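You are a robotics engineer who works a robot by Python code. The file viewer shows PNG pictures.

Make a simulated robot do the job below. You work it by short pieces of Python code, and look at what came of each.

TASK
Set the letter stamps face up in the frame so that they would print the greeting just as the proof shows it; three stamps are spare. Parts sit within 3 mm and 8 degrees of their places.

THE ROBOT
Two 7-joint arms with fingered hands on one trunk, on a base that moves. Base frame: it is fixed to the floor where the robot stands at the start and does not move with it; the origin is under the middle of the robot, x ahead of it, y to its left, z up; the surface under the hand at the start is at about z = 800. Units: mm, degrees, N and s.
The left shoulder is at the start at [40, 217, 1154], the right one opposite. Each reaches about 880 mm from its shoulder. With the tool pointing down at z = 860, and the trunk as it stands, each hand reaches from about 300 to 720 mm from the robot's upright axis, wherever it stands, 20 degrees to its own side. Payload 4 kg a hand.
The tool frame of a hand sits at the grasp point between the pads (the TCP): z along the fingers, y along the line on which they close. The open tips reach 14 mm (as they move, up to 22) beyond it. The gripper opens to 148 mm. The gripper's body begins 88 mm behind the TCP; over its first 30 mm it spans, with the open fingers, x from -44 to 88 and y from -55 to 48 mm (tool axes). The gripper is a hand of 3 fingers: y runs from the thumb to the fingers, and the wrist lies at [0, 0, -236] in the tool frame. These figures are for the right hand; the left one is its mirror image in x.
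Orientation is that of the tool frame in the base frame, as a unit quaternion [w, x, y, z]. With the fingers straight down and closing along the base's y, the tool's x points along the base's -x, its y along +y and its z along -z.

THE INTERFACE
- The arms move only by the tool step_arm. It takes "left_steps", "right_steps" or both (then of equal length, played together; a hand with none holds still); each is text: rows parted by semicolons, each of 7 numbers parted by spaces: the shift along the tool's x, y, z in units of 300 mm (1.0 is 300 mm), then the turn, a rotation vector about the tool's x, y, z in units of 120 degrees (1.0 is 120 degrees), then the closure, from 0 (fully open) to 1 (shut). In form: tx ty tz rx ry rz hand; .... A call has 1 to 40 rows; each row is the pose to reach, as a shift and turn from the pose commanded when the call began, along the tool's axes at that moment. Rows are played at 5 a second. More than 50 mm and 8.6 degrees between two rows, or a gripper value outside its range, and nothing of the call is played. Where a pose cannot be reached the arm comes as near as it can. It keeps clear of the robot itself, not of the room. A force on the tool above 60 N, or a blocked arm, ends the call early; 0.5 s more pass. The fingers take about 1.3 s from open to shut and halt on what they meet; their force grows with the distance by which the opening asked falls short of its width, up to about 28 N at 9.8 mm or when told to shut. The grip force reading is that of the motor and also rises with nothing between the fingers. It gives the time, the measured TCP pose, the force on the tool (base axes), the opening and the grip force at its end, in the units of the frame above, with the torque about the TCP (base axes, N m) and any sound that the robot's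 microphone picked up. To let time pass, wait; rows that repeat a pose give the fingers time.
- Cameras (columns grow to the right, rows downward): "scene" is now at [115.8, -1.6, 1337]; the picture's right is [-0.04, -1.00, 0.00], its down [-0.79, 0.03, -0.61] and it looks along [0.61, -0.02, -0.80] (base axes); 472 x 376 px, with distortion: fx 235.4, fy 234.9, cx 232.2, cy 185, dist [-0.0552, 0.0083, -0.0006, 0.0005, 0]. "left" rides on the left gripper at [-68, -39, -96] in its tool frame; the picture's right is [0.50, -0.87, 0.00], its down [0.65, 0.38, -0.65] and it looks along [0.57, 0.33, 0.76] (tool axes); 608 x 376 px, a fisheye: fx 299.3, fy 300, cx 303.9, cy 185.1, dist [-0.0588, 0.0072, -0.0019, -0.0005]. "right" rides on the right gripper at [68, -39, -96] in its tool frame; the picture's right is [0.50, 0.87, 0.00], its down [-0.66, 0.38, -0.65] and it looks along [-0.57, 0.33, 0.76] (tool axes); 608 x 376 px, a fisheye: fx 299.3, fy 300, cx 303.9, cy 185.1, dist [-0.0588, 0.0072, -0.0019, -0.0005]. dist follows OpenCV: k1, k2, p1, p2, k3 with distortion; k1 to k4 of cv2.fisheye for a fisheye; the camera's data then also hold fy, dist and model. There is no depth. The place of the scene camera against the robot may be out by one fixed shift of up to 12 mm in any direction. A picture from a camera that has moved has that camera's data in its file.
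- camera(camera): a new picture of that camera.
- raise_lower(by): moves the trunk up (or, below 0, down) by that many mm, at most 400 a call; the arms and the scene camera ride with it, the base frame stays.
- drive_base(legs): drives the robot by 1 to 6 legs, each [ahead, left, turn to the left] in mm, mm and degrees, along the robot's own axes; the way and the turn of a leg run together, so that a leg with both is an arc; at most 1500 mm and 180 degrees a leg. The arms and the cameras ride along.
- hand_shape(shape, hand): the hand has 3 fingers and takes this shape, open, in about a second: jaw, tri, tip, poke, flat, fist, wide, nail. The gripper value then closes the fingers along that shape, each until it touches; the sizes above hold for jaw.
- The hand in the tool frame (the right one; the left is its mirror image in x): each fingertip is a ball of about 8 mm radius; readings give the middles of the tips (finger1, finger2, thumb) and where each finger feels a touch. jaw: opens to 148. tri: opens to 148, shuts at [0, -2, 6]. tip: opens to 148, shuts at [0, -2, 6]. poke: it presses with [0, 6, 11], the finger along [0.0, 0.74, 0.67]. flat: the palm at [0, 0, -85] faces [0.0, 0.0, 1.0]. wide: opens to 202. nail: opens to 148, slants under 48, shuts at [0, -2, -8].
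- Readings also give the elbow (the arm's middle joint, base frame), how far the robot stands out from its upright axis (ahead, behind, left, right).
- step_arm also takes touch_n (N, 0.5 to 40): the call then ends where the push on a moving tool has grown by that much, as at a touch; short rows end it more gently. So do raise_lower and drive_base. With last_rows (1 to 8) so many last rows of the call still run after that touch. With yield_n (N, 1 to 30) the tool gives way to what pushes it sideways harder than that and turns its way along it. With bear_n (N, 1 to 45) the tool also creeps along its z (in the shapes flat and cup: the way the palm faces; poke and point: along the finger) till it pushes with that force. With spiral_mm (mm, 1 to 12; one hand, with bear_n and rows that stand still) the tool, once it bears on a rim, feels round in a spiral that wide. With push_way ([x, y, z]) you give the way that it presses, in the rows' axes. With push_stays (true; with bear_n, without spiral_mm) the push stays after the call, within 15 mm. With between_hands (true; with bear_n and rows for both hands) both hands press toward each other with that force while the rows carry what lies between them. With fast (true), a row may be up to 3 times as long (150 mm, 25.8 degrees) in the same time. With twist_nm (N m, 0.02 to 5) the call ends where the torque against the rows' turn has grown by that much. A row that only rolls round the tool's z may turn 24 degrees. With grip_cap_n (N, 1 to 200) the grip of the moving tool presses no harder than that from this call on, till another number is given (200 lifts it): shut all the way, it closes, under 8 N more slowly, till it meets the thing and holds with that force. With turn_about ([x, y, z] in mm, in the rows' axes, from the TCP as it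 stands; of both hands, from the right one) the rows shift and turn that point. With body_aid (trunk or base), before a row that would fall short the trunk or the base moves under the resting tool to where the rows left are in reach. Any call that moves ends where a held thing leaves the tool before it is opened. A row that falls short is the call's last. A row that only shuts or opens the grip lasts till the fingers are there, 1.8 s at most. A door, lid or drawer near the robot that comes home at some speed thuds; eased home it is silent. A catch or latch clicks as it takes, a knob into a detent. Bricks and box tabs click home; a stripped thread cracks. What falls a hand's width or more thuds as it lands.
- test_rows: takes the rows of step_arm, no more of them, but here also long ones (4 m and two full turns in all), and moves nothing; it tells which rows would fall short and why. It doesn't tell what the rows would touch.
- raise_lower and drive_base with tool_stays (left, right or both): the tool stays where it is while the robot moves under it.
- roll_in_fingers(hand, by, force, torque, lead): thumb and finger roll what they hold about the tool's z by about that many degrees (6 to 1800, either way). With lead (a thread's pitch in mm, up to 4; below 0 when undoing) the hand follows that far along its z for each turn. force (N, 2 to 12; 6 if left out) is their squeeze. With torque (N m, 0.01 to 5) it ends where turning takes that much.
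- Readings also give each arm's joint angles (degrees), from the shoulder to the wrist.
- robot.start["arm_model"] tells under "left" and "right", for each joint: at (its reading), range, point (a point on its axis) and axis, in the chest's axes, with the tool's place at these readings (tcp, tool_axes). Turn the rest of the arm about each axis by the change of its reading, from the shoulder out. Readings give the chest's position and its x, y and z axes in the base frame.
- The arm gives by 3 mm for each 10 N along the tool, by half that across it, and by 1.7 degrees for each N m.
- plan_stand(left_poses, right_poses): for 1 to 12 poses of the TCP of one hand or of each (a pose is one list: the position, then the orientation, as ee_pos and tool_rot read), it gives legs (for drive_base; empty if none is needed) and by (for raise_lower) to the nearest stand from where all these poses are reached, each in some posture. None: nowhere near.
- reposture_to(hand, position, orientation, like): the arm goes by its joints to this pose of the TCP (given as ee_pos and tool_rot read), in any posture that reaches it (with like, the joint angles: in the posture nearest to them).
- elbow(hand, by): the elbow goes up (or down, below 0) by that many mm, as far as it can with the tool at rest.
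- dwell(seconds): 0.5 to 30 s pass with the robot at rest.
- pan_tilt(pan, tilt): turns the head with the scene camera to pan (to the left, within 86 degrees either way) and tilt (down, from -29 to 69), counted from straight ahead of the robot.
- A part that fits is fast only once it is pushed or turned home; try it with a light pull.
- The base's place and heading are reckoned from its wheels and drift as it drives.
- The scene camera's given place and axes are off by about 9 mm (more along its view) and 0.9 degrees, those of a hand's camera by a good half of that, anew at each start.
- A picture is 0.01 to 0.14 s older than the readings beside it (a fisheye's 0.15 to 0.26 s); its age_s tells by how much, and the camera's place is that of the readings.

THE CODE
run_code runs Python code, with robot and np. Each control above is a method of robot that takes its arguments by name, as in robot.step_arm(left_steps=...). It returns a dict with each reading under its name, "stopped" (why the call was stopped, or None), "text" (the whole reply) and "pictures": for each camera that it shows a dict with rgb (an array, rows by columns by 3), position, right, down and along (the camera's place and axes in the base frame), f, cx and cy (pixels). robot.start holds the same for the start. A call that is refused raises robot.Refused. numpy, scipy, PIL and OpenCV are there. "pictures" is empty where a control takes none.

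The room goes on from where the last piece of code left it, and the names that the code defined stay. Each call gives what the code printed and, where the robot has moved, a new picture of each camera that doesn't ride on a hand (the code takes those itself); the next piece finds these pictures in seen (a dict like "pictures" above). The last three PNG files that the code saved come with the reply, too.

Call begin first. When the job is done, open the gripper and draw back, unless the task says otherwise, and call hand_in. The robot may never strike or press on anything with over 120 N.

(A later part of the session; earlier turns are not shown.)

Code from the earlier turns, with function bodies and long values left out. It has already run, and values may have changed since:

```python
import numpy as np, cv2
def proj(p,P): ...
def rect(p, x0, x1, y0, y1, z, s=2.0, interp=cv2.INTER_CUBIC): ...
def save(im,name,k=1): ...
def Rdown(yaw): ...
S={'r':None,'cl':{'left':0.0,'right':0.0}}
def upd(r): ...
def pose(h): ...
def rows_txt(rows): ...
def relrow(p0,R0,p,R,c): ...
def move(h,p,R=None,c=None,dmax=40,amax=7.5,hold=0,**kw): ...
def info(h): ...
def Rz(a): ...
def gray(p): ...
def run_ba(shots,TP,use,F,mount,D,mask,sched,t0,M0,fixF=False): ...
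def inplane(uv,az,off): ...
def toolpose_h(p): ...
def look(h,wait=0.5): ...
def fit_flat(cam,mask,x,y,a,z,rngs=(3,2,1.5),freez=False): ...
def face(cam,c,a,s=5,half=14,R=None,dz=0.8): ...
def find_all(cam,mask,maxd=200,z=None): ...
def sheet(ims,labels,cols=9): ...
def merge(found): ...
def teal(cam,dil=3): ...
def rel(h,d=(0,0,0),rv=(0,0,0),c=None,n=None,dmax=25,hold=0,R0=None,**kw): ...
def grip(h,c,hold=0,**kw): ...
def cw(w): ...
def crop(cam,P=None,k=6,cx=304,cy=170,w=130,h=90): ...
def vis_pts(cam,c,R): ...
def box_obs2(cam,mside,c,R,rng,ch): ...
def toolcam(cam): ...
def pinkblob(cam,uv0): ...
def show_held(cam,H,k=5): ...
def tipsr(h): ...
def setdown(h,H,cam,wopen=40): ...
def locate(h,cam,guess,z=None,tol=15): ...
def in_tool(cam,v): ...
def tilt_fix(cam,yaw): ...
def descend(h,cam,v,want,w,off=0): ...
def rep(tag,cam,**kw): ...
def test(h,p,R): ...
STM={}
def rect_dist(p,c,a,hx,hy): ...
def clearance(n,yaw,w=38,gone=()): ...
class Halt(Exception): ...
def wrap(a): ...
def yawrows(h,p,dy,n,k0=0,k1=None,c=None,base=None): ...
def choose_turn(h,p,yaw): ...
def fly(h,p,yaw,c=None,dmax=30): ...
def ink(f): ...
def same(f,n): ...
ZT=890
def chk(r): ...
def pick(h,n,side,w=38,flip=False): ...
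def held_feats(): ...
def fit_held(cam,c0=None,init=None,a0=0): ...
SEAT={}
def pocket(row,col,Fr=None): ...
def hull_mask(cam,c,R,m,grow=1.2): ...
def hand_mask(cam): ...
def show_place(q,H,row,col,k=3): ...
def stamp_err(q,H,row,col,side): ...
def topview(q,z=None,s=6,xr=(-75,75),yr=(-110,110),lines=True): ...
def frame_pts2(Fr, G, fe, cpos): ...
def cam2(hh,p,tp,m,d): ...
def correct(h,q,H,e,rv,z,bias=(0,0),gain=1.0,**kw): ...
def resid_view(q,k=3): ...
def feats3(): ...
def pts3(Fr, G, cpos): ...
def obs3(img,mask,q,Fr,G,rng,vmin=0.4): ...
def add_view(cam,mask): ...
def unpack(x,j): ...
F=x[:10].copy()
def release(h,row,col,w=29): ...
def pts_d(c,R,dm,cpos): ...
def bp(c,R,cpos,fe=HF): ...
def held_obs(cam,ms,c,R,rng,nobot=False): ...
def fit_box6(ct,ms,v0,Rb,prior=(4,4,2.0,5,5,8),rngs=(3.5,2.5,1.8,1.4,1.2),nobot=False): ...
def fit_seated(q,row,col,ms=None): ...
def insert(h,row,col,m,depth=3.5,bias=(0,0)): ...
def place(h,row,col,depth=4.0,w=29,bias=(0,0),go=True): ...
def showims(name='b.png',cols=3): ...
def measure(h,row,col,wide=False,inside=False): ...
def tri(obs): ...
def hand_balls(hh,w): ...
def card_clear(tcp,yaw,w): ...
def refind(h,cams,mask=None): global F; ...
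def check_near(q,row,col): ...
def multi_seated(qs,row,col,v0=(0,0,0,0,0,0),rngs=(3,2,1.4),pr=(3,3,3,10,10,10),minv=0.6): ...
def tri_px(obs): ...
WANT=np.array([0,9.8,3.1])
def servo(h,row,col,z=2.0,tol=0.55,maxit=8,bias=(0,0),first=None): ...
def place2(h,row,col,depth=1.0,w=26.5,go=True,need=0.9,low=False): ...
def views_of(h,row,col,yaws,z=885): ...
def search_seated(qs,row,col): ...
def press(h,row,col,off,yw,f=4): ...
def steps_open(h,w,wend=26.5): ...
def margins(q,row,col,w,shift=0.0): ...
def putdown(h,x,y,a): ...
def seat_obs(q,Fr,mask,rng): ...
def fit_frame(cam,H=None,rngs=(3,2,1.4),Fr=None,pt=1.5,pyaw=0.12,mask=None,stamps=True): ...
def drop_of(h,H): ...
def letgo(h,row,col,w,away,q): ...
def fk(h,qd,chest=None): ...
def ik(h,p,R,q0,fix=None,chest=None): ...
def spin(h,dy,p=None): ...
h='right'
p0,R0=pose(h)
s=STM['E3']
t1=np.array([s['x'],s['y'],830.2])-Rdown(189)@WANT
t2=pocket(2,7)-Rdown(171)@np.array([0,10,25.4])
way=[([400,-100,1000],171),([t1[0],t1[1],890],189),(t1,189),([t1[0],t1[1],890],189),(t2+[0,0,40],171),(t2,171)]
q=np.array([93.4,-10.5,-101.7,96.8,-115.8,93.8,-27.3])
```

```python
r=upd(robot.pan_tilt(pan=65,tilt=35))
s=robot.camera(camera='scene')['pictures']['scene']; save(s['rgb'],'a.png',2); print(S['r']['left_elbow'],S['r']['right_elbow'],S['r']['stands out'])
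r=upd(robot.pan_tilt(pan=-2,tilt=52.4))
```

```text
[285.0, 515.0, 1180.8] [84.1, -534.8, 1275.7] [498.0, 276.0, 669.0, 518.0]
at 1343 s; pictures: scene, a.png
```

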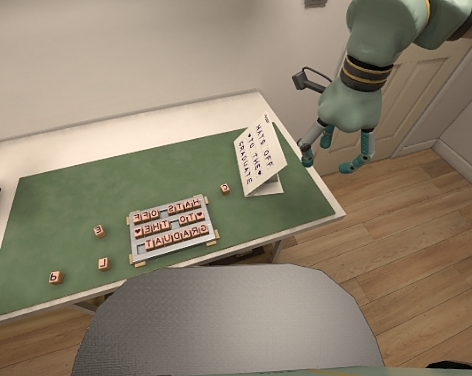

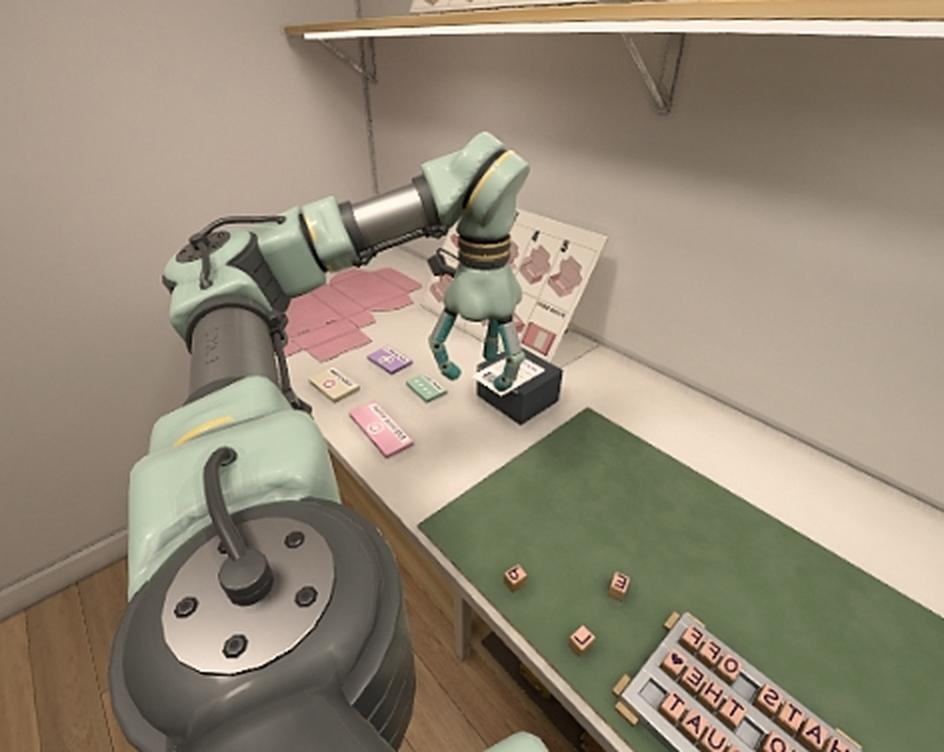

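```python
r=upd(robot.drive_base(legs=[[0,0,25]])); print(r['stopped'],r['robot x, y, heading']); info('right'); info('left')
h='right'; p0,R0=pose(h)
way=[([400,-100,1000],171),([t1[0],t1[1],890],189),(t1,189),([t1[0],t1[1],890],189),(t2+[0,0,40],171),(t2,171)]
print(robot.test_rows(right_steps=rows_txt([relrow(p0,R0,np.array(p,float),Rdown(y),0.8) for p,y in way]))['text'])
```

```text
None [0.0, 1.6, -0.1]
right t 1344.8 pos [ 418.  -191.9 1027.7] yaw -164.5 tilt [0.11 0.02] w 56.0 gf 0.2 F [-0.6, 0.0, 0.7] J [112.3, 44.4, -101.1, 119.2, -107.1, 104.5, -65.4]
left t 1344.8 pos [ 311.4  562.4 1018.4] yaw 134.6 tilt [ 0.11 -0.04] w 55.6 gf 0.0 F [-0.1, -0.4, 0.0] J [90.4, 94.4, -74.7, 104.9, -134.7, 132.5, 6.8]
every row is in reach
right fingertips at the last pose, as now bent (base frame): [[415.0, 29.0, 845.0], [354.0, 38.0, 845.0], [393.0, 87.0, 845.0]]
at 1345 s; pictures: scene
```

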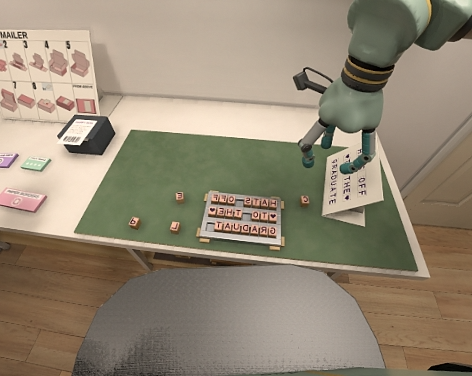

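```python
h='right'
fly(h,[410,-60,1000],180,c=cw(120))
cams=[]
for p,y in (([400,10,905],171),([410,-20,905],250),([410,0,905],110)):
    fly(h,p,y); cams.append(look(h))
F_old=F.copy(); refind(h,cams); print(F_old[:4],F[:4])
for cam in cams:
    q=fit_frame(cam,None,rngs=(4,2.5,1.8,1.4)); print(q['fit']['d'],q['fit']['n'],q['fit']['tot'],q['fit']['nf'])
save(show_place(q,None,2,7,k=2),'a.png'); info(h)
```

```text
[0.57 0.39 0.69 0.01 0.02 0.01] (140, 100) 255
   [-0.1   0.96 -0.74  0.01  0.01  0.21] (198, 130) 343
   [-0.38 -0.14 -0.07  0.    0.03 -0.02] (143, 144) 295
frame now [[411.14 -39.38  -9.02]
 [411.75 -39.95  -9.21]
 [412.11 -38.84  -8.98]]
[411.72 -38.99 824.36  -9.  ] [411.67 -39.39 824.36  -9.07]
[ 0.56 -0.01  0.68  0.    0.02 -0.03] (141, 100) 255 40
[-0.12  0.55 -0.74  0.01  0.01  0.1 ] (198, 131) 344 65
[-0.4  -0.53 -0.08 -0.    0.03 -0.05] (143, 144) 295 67
right t 1356.3 pos [409.8   1.2 903.4] yaw 110.4 tilt [0.13 0.19] w 119.2 gf 0.0 F [-0.5, -0.7, -0.2] J [87.5, 15.1, -92.5, 110.1, -127.4, 106.3, 41.4]
at 1356 s; pictures: scene, a.png
```

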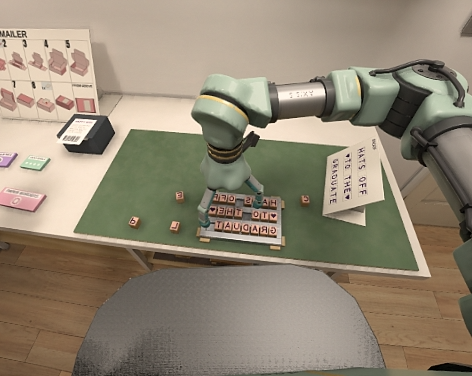

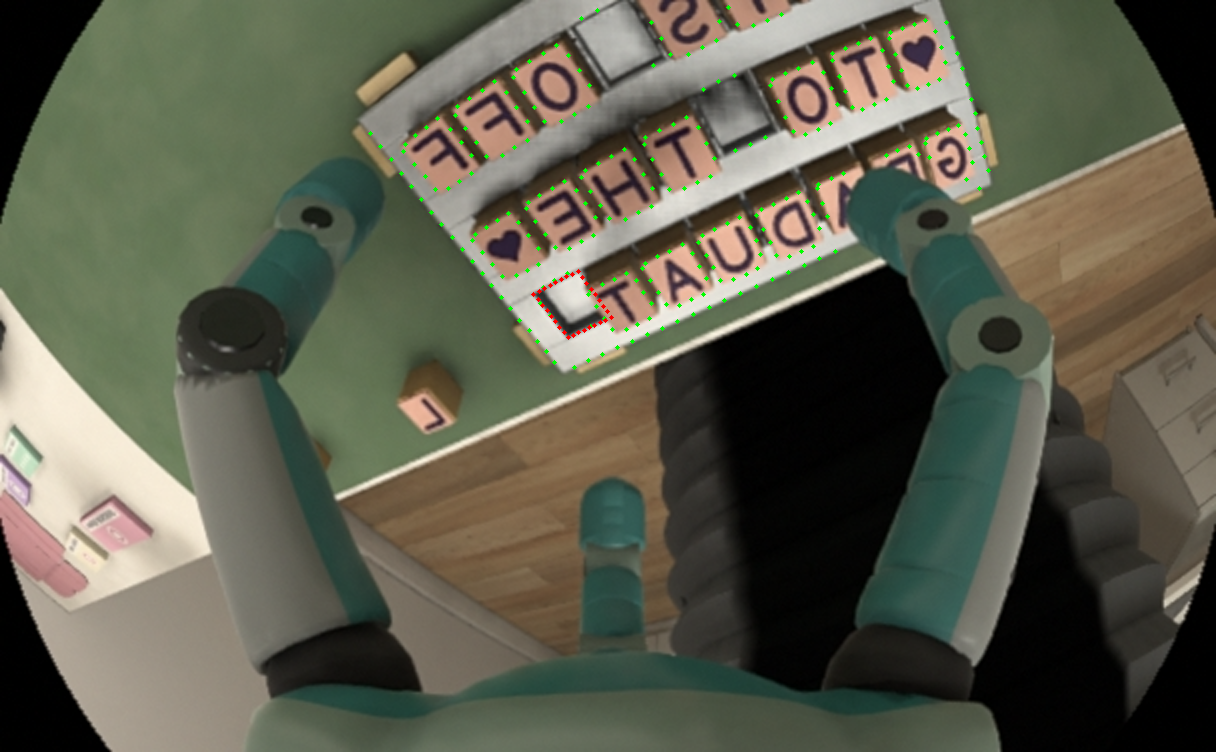

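```python
h='right'
try:
    cam,H=pick(h,'E3','L')
    q=place2(h,2,7,depth=0.9,need=0.5)
finally: showims(cols=2); info(h)
```

```text
pick E3 clearance (np.float64(44.3), 'frame')
  at [475.26 122.13   9.05 830.77] match 0.97 (turned 0.36)
  in tool [ 0.03 10.47  3.15] -0.7
  shut [20.84 19.19  3.61] 2.8
  held [ 0.21 12.9   2.18  4.03  0.38  1.13] 41 0.09 [20.45 19.5   3.61] 3.1
right t 1369.6 pos [474.1 133.5 890. ] yaw -170.7 tilt [0.1  0.24] w 10.9 gf 3.1 F [-0.9, -0.2, 0.4] J [91.6, -7.8, -101.2, 73.8, -113.9, 94.6, -46.6]
Traceback (most recent call last):
  File "code110", line 3, in <module>
    cam,H=pick(h,'E3','L')
          ~~~~^^^^^^^^^^^^
Halt: poor grip
at 1370 s; pictures: scene, b.png
```

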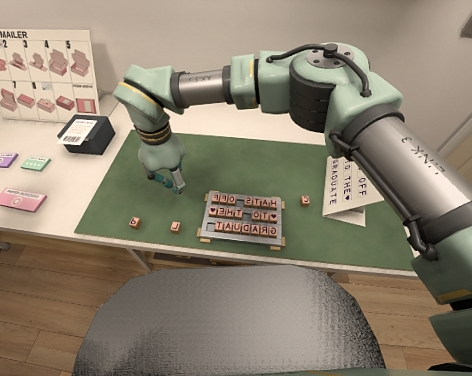

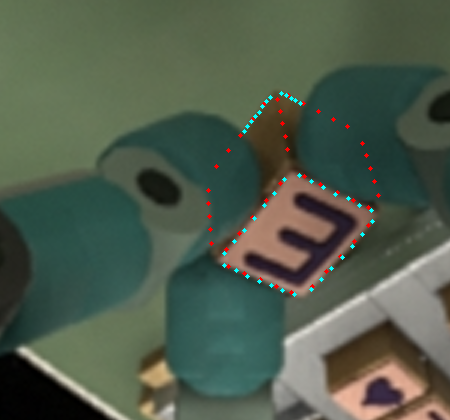

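```python
try:
    putdown(h,476,122,9)
    cam,H=pick(h,'E3','L')
finally: showims(cols=2); info(h)
```

```text
put down at [476.42 120.65   7.65 831.5 ]
pick E3 clearance (np.float64(42.8), 'frame')
  at [476.61 121.28   7.53 831.17] match 1.00 (turned 0.40)
  in tool [-0.16  9.76  2.79] -0.1
  shut [19.29 20.14  6.51] 3.1
  held [-0.51  9.17  3.09  1.83  1.49 -1.78] 41 0.08 [19.23 19.69  7.61] 3.2
right t 1389.0 pos [476.9 130.7 891.3] yaw -172.5 tilt [-0.12  0.11] w 10.8 gf 3.2 F [0.2, -0.7, -0.1] J [92.2, -7.9, -102.5, 73.3, -112.2, 93.6, -45.0]
at 1389 s; pictures: scene, b.png
```

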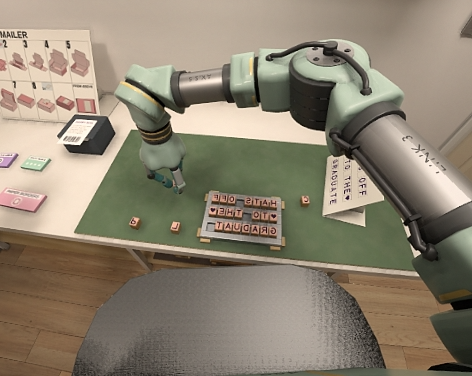

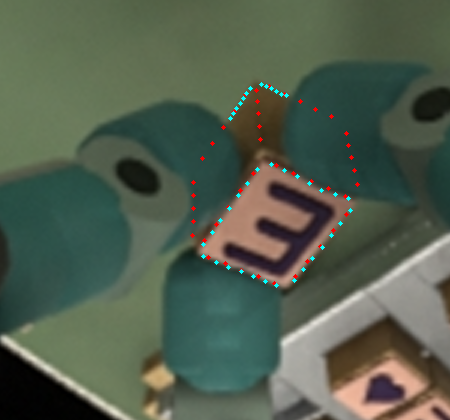

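```python
try:
    q=place2(h,2,7,depth=0.9,need=0.5)
finally: showims(cols=2); info(h)
```

```text
place E3 2 7
   err [-1.9  0.1 23.2] turn [-1.2  1.   0.1] | held [-0.7  9.2  2.9  1.4  0.9  0.3] 13 37 | frame [ 1.1  0.1 -0.1  0. ] (75, 65) 159
   err [ 0.4 -0.2 18.2] turn [-0.1  0.3  0.4] | held [-0.7  9.2  2.9  1.5  0.8  0.5] 13 37 | frame [ 0.5  0.2 -0.5 -0.1] (72, 46) 141
   err [ 0.7 -0.3  1.3] turn [ 0.2  0.5 -1.3] | held [-0.4  9.3  2.9  1.1  1.  -1.2] 14 35 | frame [ 0.9  0.5 -0.9 -0.1] (67, 40) 122
   err [-1.  -0.3  1.6] turn [ 0.1 -0.5 -0.5] | held [-0.6  9.3  2.9  1.2  0.5 -0.4] 13 33 | frame [ 1.3  0.6 -1.3 -0.1] (61, 35) 118
   err [-1.  -0.4  1.6] turn [ 0.3 -0.2  0.1] | held [-0.8  9.3  2.9  1.1  0.8  0.2] 14 34 | frame [ 1.2  0.7 -1.2 -0.1] (62, 39) 124
   err [-0.3 -0.4  2.2] turn [ 0.4 -0.6  0.3] | held [-0.8  9.4  2.9  0.9  0.4  0.4] 15 35 | frame [-0.   0.7 -0.5 -0.1] (63, 36) 119
   err [-0.3  0.3 -0.7] turn [ 0.6 -0.4 -0.1] | held [-0.8  9.3  2.9  0.8  0.6 -0.1] 0 21 | frame [ 1.2  0.5 -0.1 -0.1] (57, 38) 118
   force [-0.18, 0.07, -0.51] moved in hand [-0.  -0.   0.  -0.2  0.3 -0.5]
   margins {1: (1.2, 2.7)}
  opened 12.4->17.4 [19.1 17.6 17.7] [-0.6, -0.2, 1.0] [[11.6, 9.7, 9.5], [-10.6, 7.7, 10.1], None] drop 7.7 score 23
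  wide [23.6 23.2 23.4] [0.6, -0.5, -0.2] None
  seated (array([-0.7,  0.2, -0.5, -0.3]), 28)
  neighbours [('E0', ([-0.6, -0.9, -1.3, -0.4], 16)), ('V23', ([-0.5, -0.3, -1.8, 0.7], 28)), ('T12', ([-1.0, -0.3, -1.2, -0.7], 28))]
right t 1406.4 pos [386.3  49.4 889.3] yaw 171.1 tilt [-1.14 -1.29] w 60.9 gf 3.5 F [-0.2, 0.1, 0.0] J [91.5, 5.8, -100.0, 106.0, -119.6, 97.2, -10.6]
at 1406 s; pictures: scene, b.png
```

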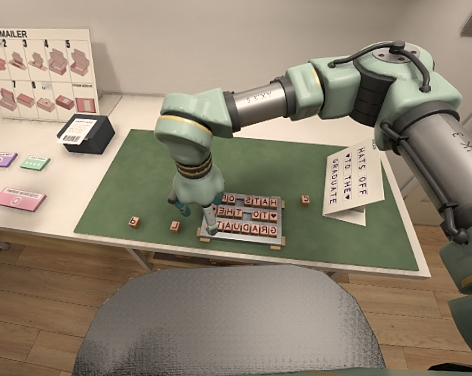

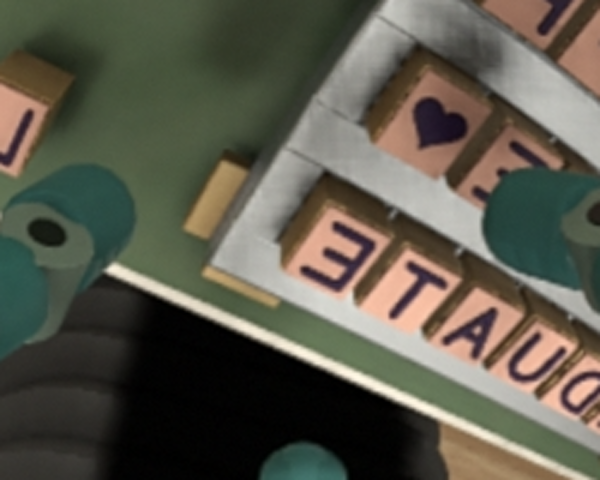

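```python
h='right'
QS=views_of(h,1,6,[170,260,190,80],z=890)
QS+=views_of(h,1,3.5,[20,110,200,280],z=890)
QS+=views_of(h,1,1,[240,150,60,10],z=890)
print([q['fit']['n'] for q in QS])
RES={}
for rc in sorted(SEAT):
    r=multi_seated(QS,*rc); RES[rc]=r; print(rc,SEAT[rc],np.round(r[0],1),r[1],round(r[2],2),r[3])
info(h)
```

```text
[(125, 105), (152, 112), (154, 109), (122, 102), (171, 135), (134, 127), (168, 136), (142, 125), (114, 77), (120, 130), (163, 103), (146, 113)]
(0, 0) H5 [-0.2  0.1  0.2 -0.3  0.3 -0.3] 9 0.21 195
(0, 1) A2 [ 0.3  0.3 -0.   0.5  0.9 -0.6] 10 0.21 222
(0, 2) T14 [-0.1  0.3 -0.1  0.6  0.1  0. ] 11 0.19 268
(0, 3) S11 [ 0.1  0.3 -0.1  0.3  0.2  0.2] 12 0.2 276
(0, 5) O1 [-0.3  0.1 -0.   0.3  0.4  0.3] 12 0.21 281
(0, 6) F19 [ 0.1  0.1 -0.  -1.  -1.   0.1] 11 0.15 252
(0, 7) F16 [ 0.3 -0.1  0.   0.4 -1.1  1. ] 9 0.14 221
(1, 0) V20 [ 0.  -0.2 -0.  -0.2 -0.2  1.1] 11 0.21 268
(1, 1) T22 [ 0.3 -0.4 -0.1  1.3 -0.2  0.3] 11 0.18 274
(1, 2) O9 [-0.1 -0.4 -0.1  0.6 -0.2 -0. ] 12 0.18 286
(1, 4) T4 [ 0.2 -0.1 -0.1  0.5 -1.2 -1.2] 12 0.16 291
(1, 5) H18 [-0.3  0.3  0.  -0.2 -0.5  0.4] 10 0.17 242
(1, 6) E0 [-0.1 -0.3  0.1 -0.6 -0.8  0.2] 11 0.14 273
(1, 7) V23 [ 0.   0.4 -0.   0.3 -0.8  0.7] 11 0.19 250
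(2, 0) G10 [-0.1  0.1  0.1 -0.4 -0.5  0.2] 8 0.15 173
(2, 1) R21 [-0.2 -0.5  0.1 -0.1 -0.3  0.4] 12 0.14 264
(2, 2) A17 [-0.2 -0.3  0.   0.5 -0.   0.2] 12 0.17 314
(2, 3) D6 [-0.2  0.1  0.1 -0.3 -0.3  0.5] 12 0.17 304
(2, 4) U [ 0.4  0.3  0.1 -0.3 -0.7  0.4] 12 0.17 295
(2, 5) A13 [ 0.  -0.1  0.   0.1 -0.5  1. ] 11 0.16 277
(2, 6) T12 [-0.2  0.2  0.  -0.7 -1.  -0.1] 10 0.18 246
(2, 7) E3 [-0.2  0.2  0.2 -0.2 -0.1 -0.1] 9 0.17 217
right t 1442.4 pos [402.9 -90.8 889.2] yaw 10.1 tilt [-0.1  -0.12] w 110.2 gf 0.1 F [-0.2, -0.4, -0.9] J [72.8, 28.9, -78.0, 119.7, -145.6, 125.0, 124.2]
at 1442 s; pictures: scene
```

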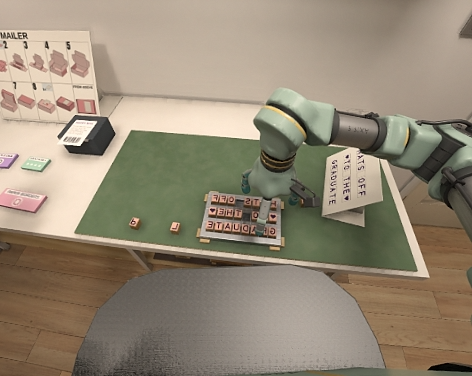

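```python
def comp(QS,s=6):
    xs=np.arange(66,-66,-1/s); ys=np.arange(98,-98,-1/s); X,Y=np.meshgrid(xs,ys,indexing='ij')
    P=np.stack([X,Y,np.zeros_like(X)],-1)@Rz(F[3]).T+[F[0],F[1],F[2]+13.4]
    acc=np.zeros(X.shape+(3,)); W=np.zeros(X.shape)
    for q in QS:
        uv=proj(q,P).astype(np.float32); im=cv2.remap(q['rgb'],uv[...,0],uv[...,1],cv2.INTER_CUBIC).astype(float)
        m=cv2.remap((~hand_mask(q)).astype(np.float32),uv[...,0],uv[...,1],cv2.INTER_LINEAR)
        v=q['position']-P; c=v[...,2]/np.linalg.norm(v,axis=-1); w=m*c**14; acc+=im*w[...,None]; W+=w
    return (acc/np.maximum(W,1e-9)[...,None]).clip(0,255).astype(np.uint8)
T=comp(QS); save(T,'a.png'); save(T[:,::-1].copy(),'b.png')
p0,R0=pose(h); chk(move(h,[p0[0],p0[1],1030],10,dmax=30)); fly(h,[400,-20,1030],200)
cam=look(h); save(cam['rgb'],'c.png',2); info(h)
```

```text
right t 1450.7 pos [ 398.1  -20.5 1031. ] yaw -159.7 tilt [-0.02  0.11] w 110.2 gf 0.0 F [0.2, 0.2, 0.1] J [106.3, 18.5, -91.4, 112.2, -107.9, 105.8, -50.4]
at 1451 s; pictures: scene, a.png, b.png, c.png
```

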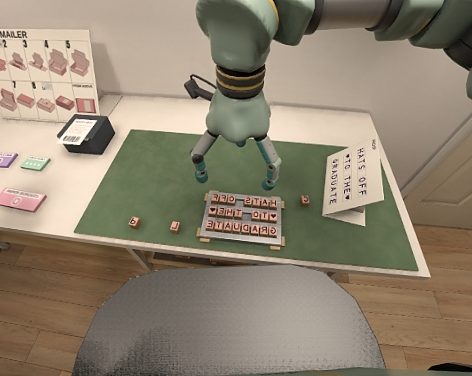

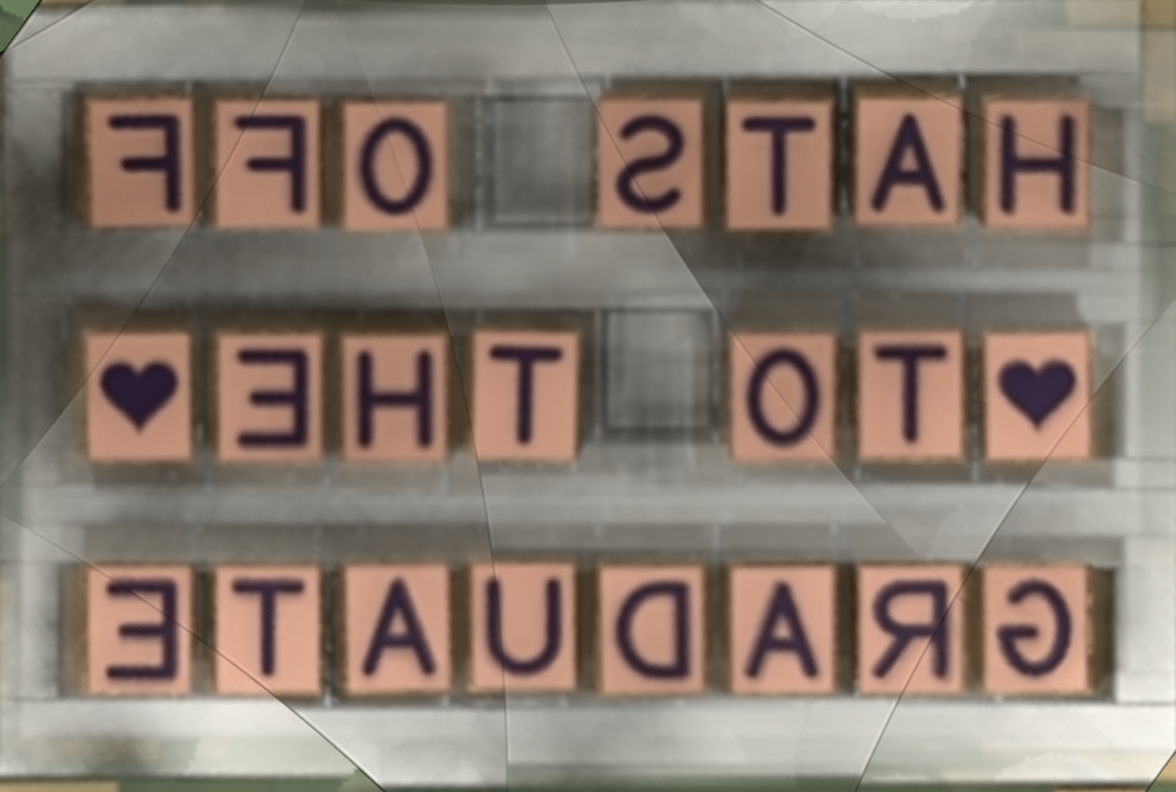

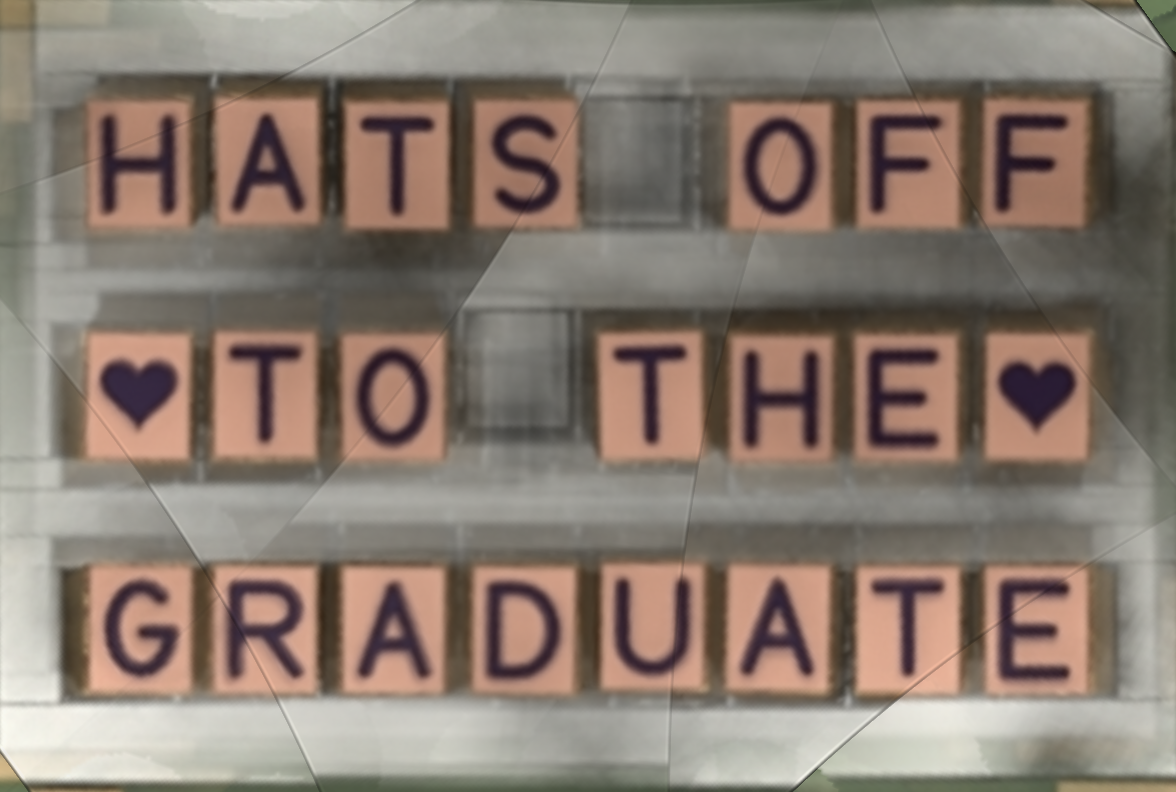

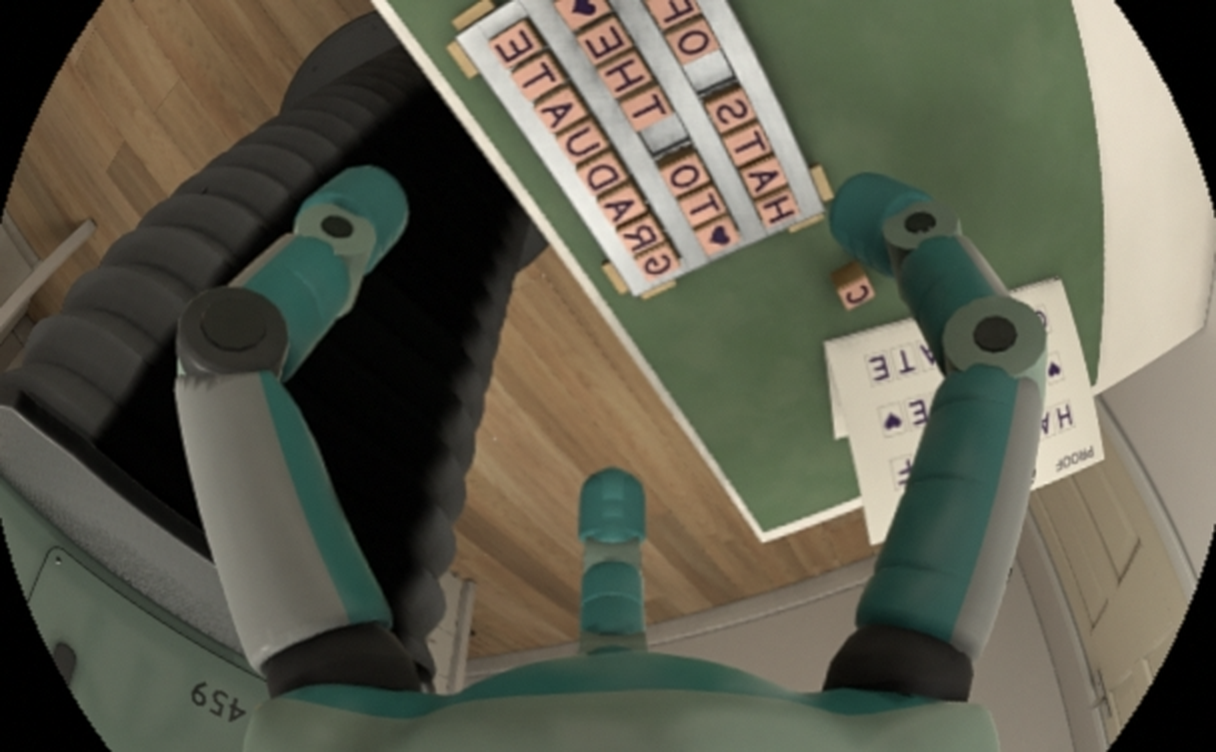

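```python
fly(h,[470,-190,985],178,c=cw(140)); c1=look(h)
fly(h,[470,-190,985],160); c2=look(h)
print('C',locate(h,c2,[452,-208,356.5],tol=25),locate(h,c1,[452,-208,356.5],tol=25))
save(c1['rgb'][::-1,::-1].copy(),'a.png',2); save(c2['rgb'][::-1,::-1].copy(),'b.png',2)
for n in ('L15','P7'):
    s=STM[n]; print(n,(s['x'],s['y'],s['a']),[locate(h,q,[s['x'],s['y'],s['a']]) for q in QS[:5]])
```

```text
C [ 451.75 -207.49  357.16  831.2 ] [ 451.97 -207.87  357.14  831.05]
L15 (np.float64(388.0504283277037), np.float64(125.77479288104814), np.float64(347.8318979638063)) [array([387.11, 125.96, 348.63, 830.21]), None, array([387.11, 126.12, 347.91, 830.39]), None, None]
P7 (np.float64(404.4074678256957), np.float64(228.7064929119039), np.float64(163.41757588022517)) [None, None, None, None, None]
at 1455 s; pictures: scene, a.png, b.png
```

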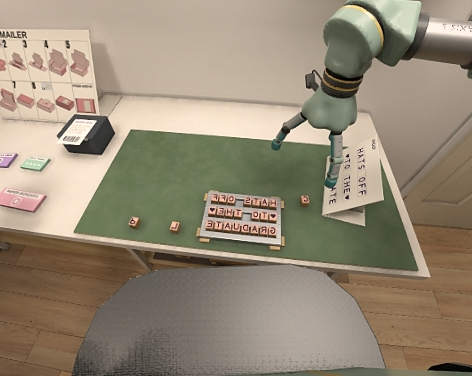

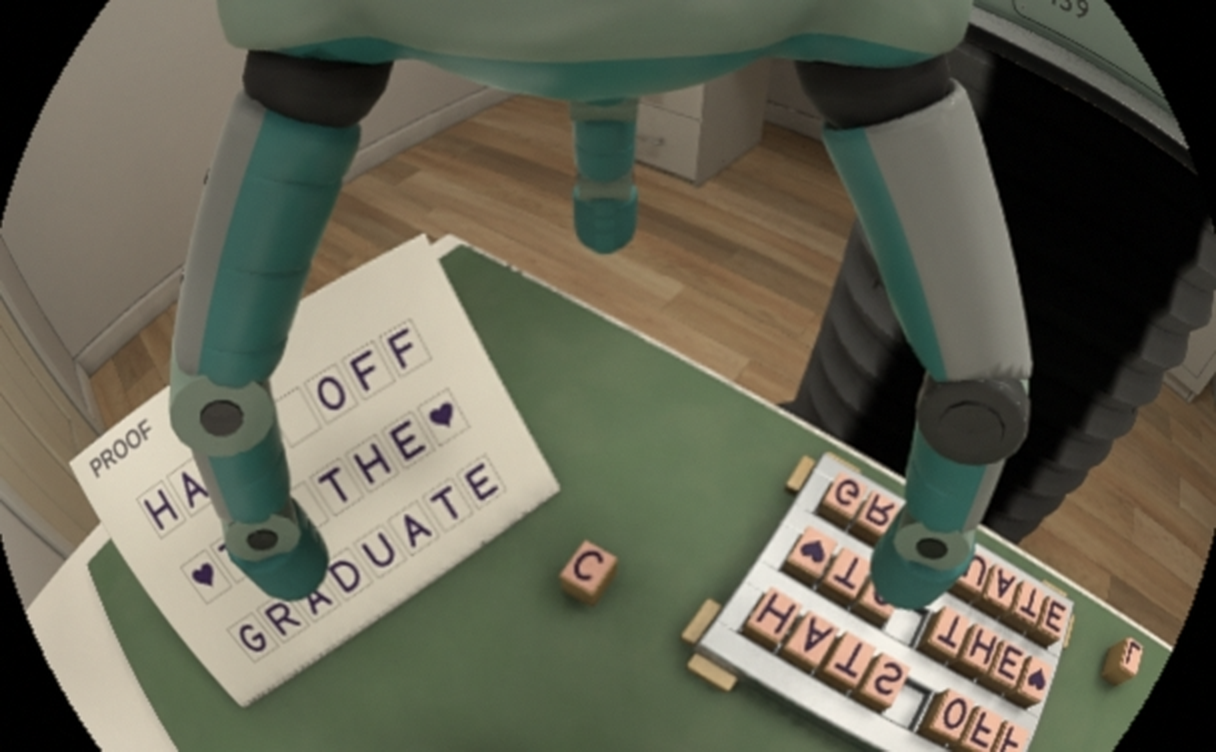

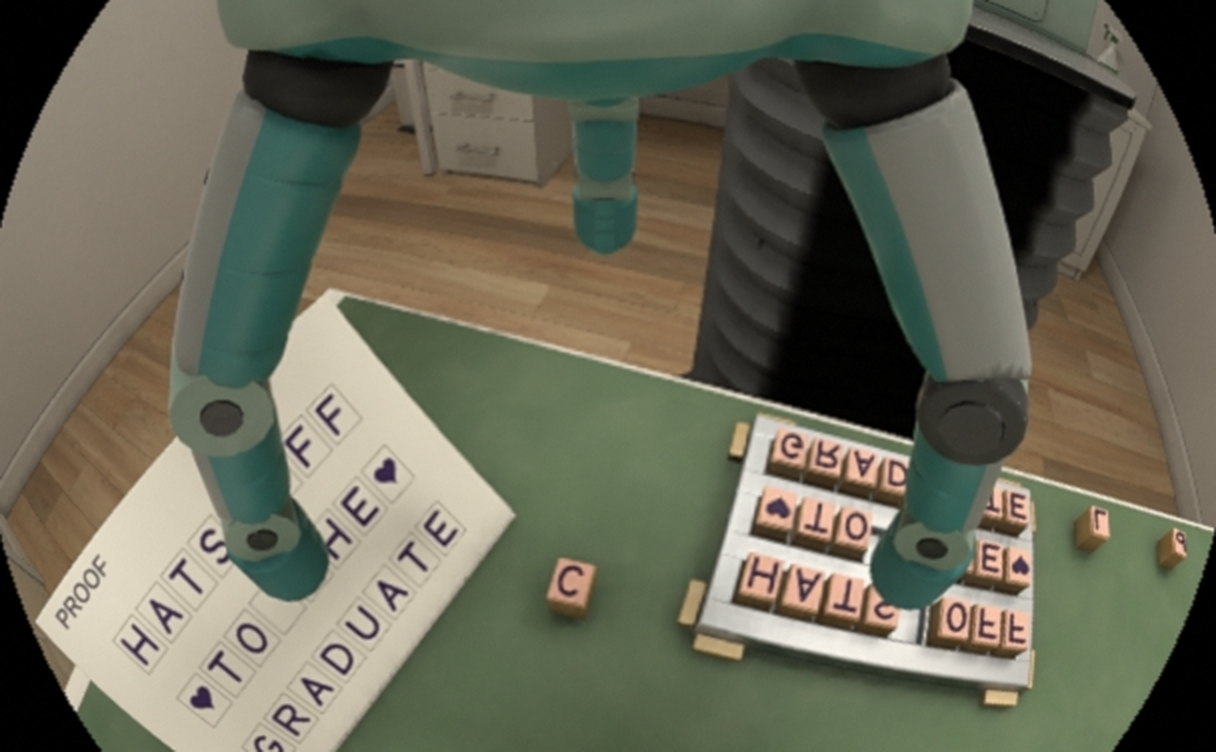

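```python
fly(h,[510,-260,1000],228); c3=look(h)
save(c3['rgb'][::-1,::-1].copy(),'a.png',2.5)
s=6; r0=int((66-F[6])*s); c0=int((98+0.5*F[7])*s)
f=T[r0-72:r0+72,c0-62:c0+62][:,::-1]
save(np.hstack([f,f[::-1,::-1]]),'b.png',4)
```

```text
at 1458 s; pictures: scene, a.png, b.png
```

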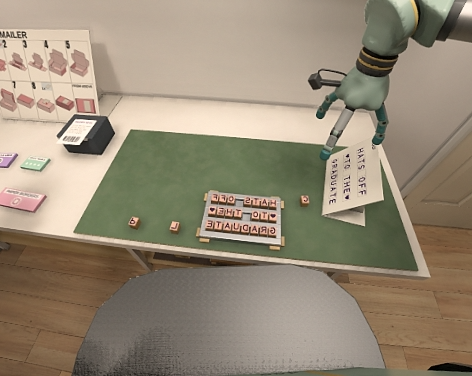

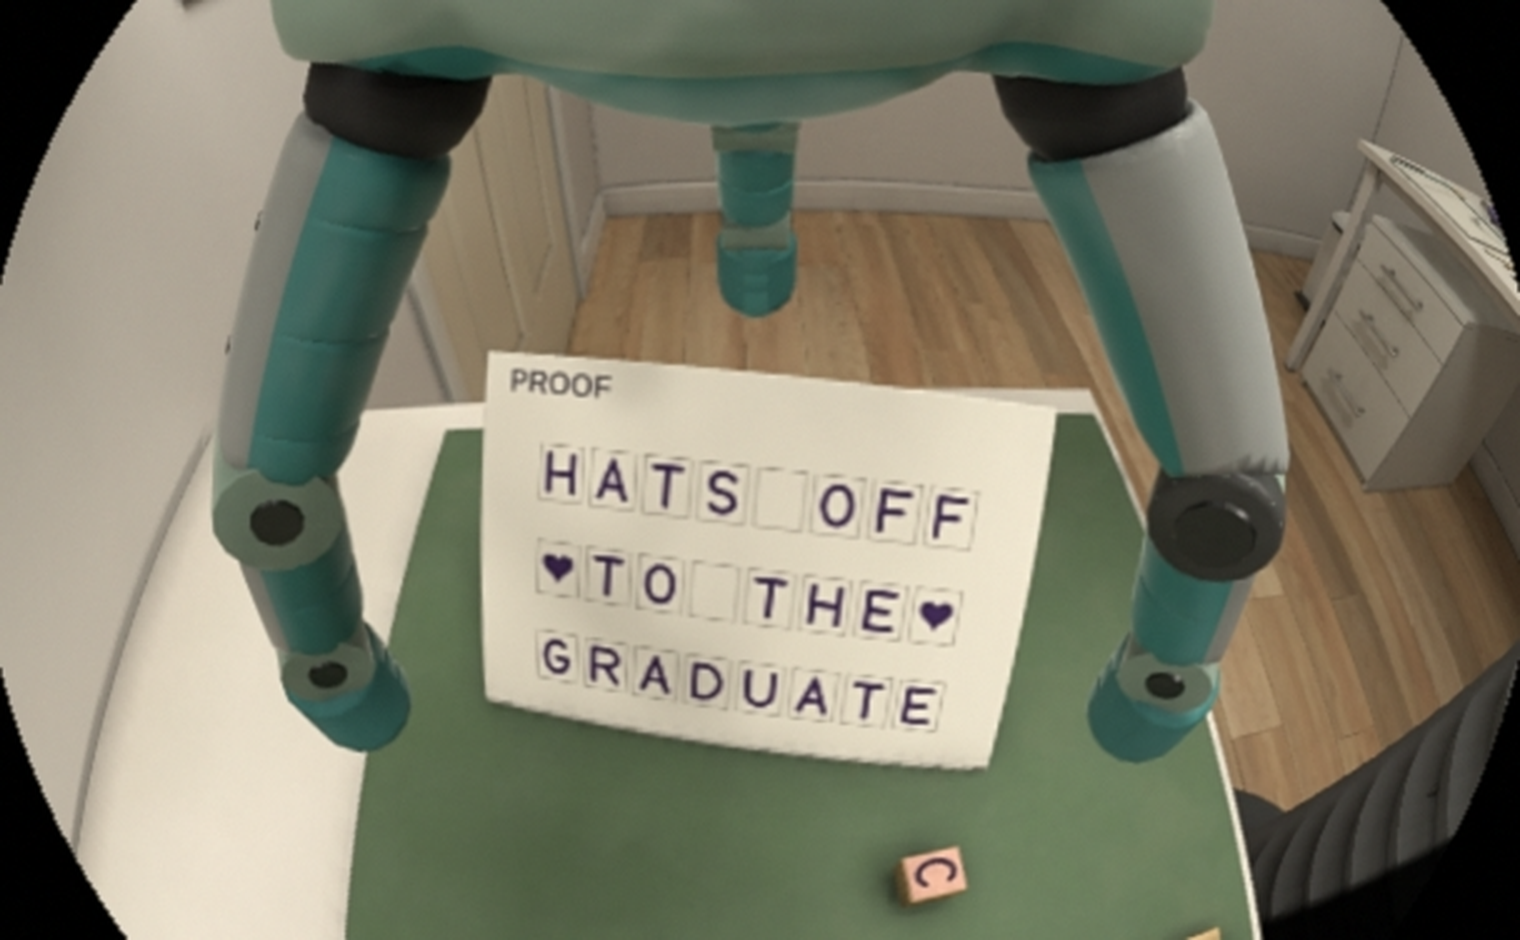

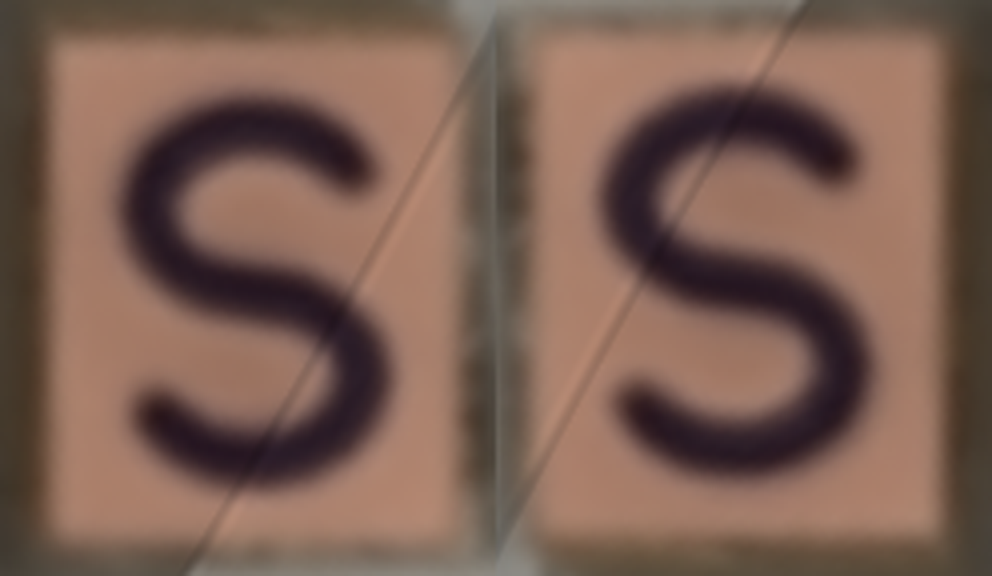

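```python
h='right'
p0,R0=pose(h); chk(move(h,[p0[0]-20,p0[1],1060],228,dmax=25)); fly(h,[230,-450,1060],170,c=0.0)
h='left'; fly(h,[260,520,1040],120,c=0.0)
upd(robot.dwell(seconds=3)); info('left'); info('right')
s=robot.camera(camera='scene')['pictures']['scene']; s0=robot.start['pictures']['scene']
a=rect(s0,270,820,-480,800,812,s=1.0); b=rect(s,270,820,-480,800,812,s=1.0)
save(np.vstack([a,b]),'a.png'); save(s['rgb'],'b.png',2.5)
```

```text
left t 1465.8 pos [ 259.5  520.6 1037.9] yaw 120.0 tilt [0.11 0.2 ] w 146.7 gf 0.1 F [-0.5, 0.8, 0.1] J [89.6, 100.5, -68.7, 118.8, -132.5, 138.4, -3.0]
right t 1465.8 pos [ 230.6 -449.7 1060.9] yaw 169.6 tilt [ 0.11 -0.01] w 147.9 gf 0.0 F [0.4, 0.1, -0.2] J [129.6, 98.2, -94.9, 132.3, -144.7, 165.1, -115.2]
at 1466 s; pictures: scene, a.png, b.png
```

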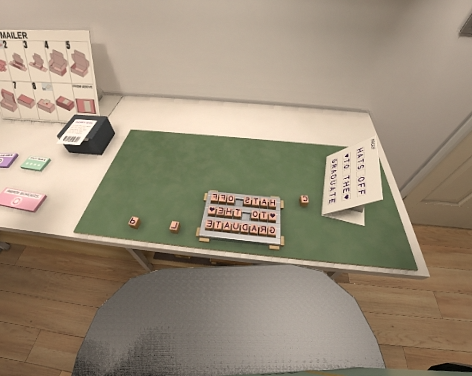

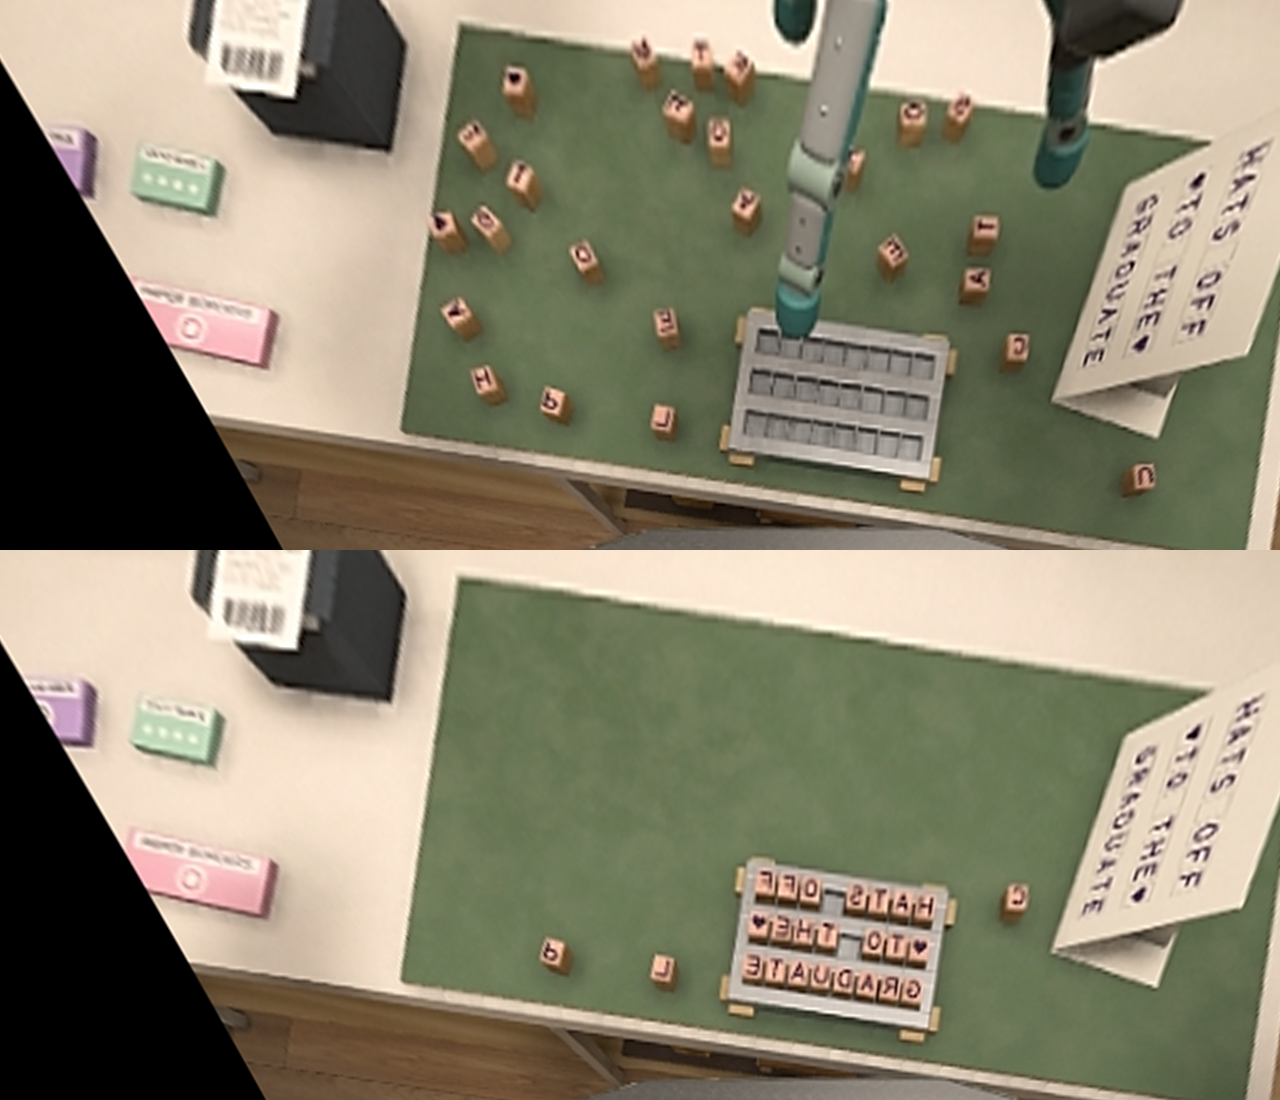

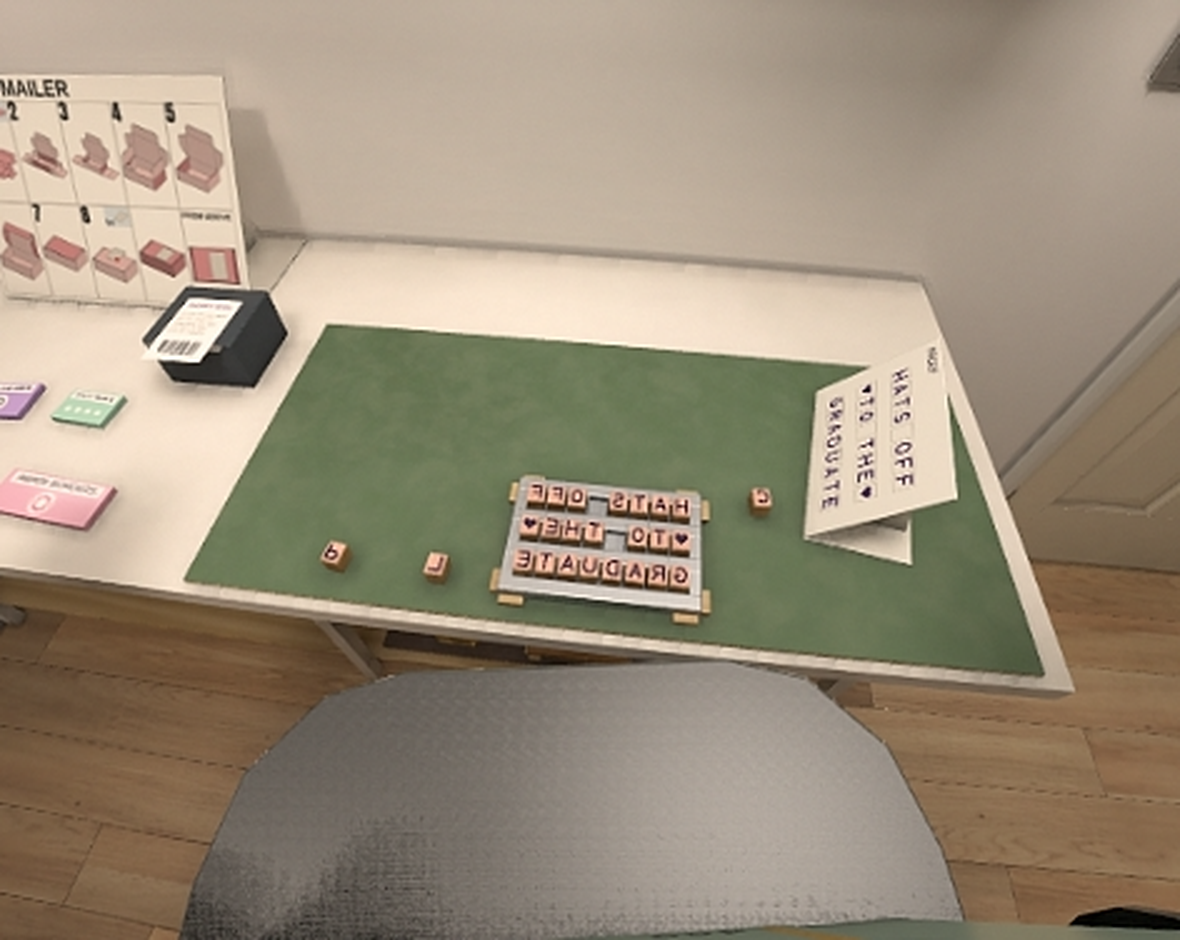

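Request:
hand_in()

```text
Handed in.
```

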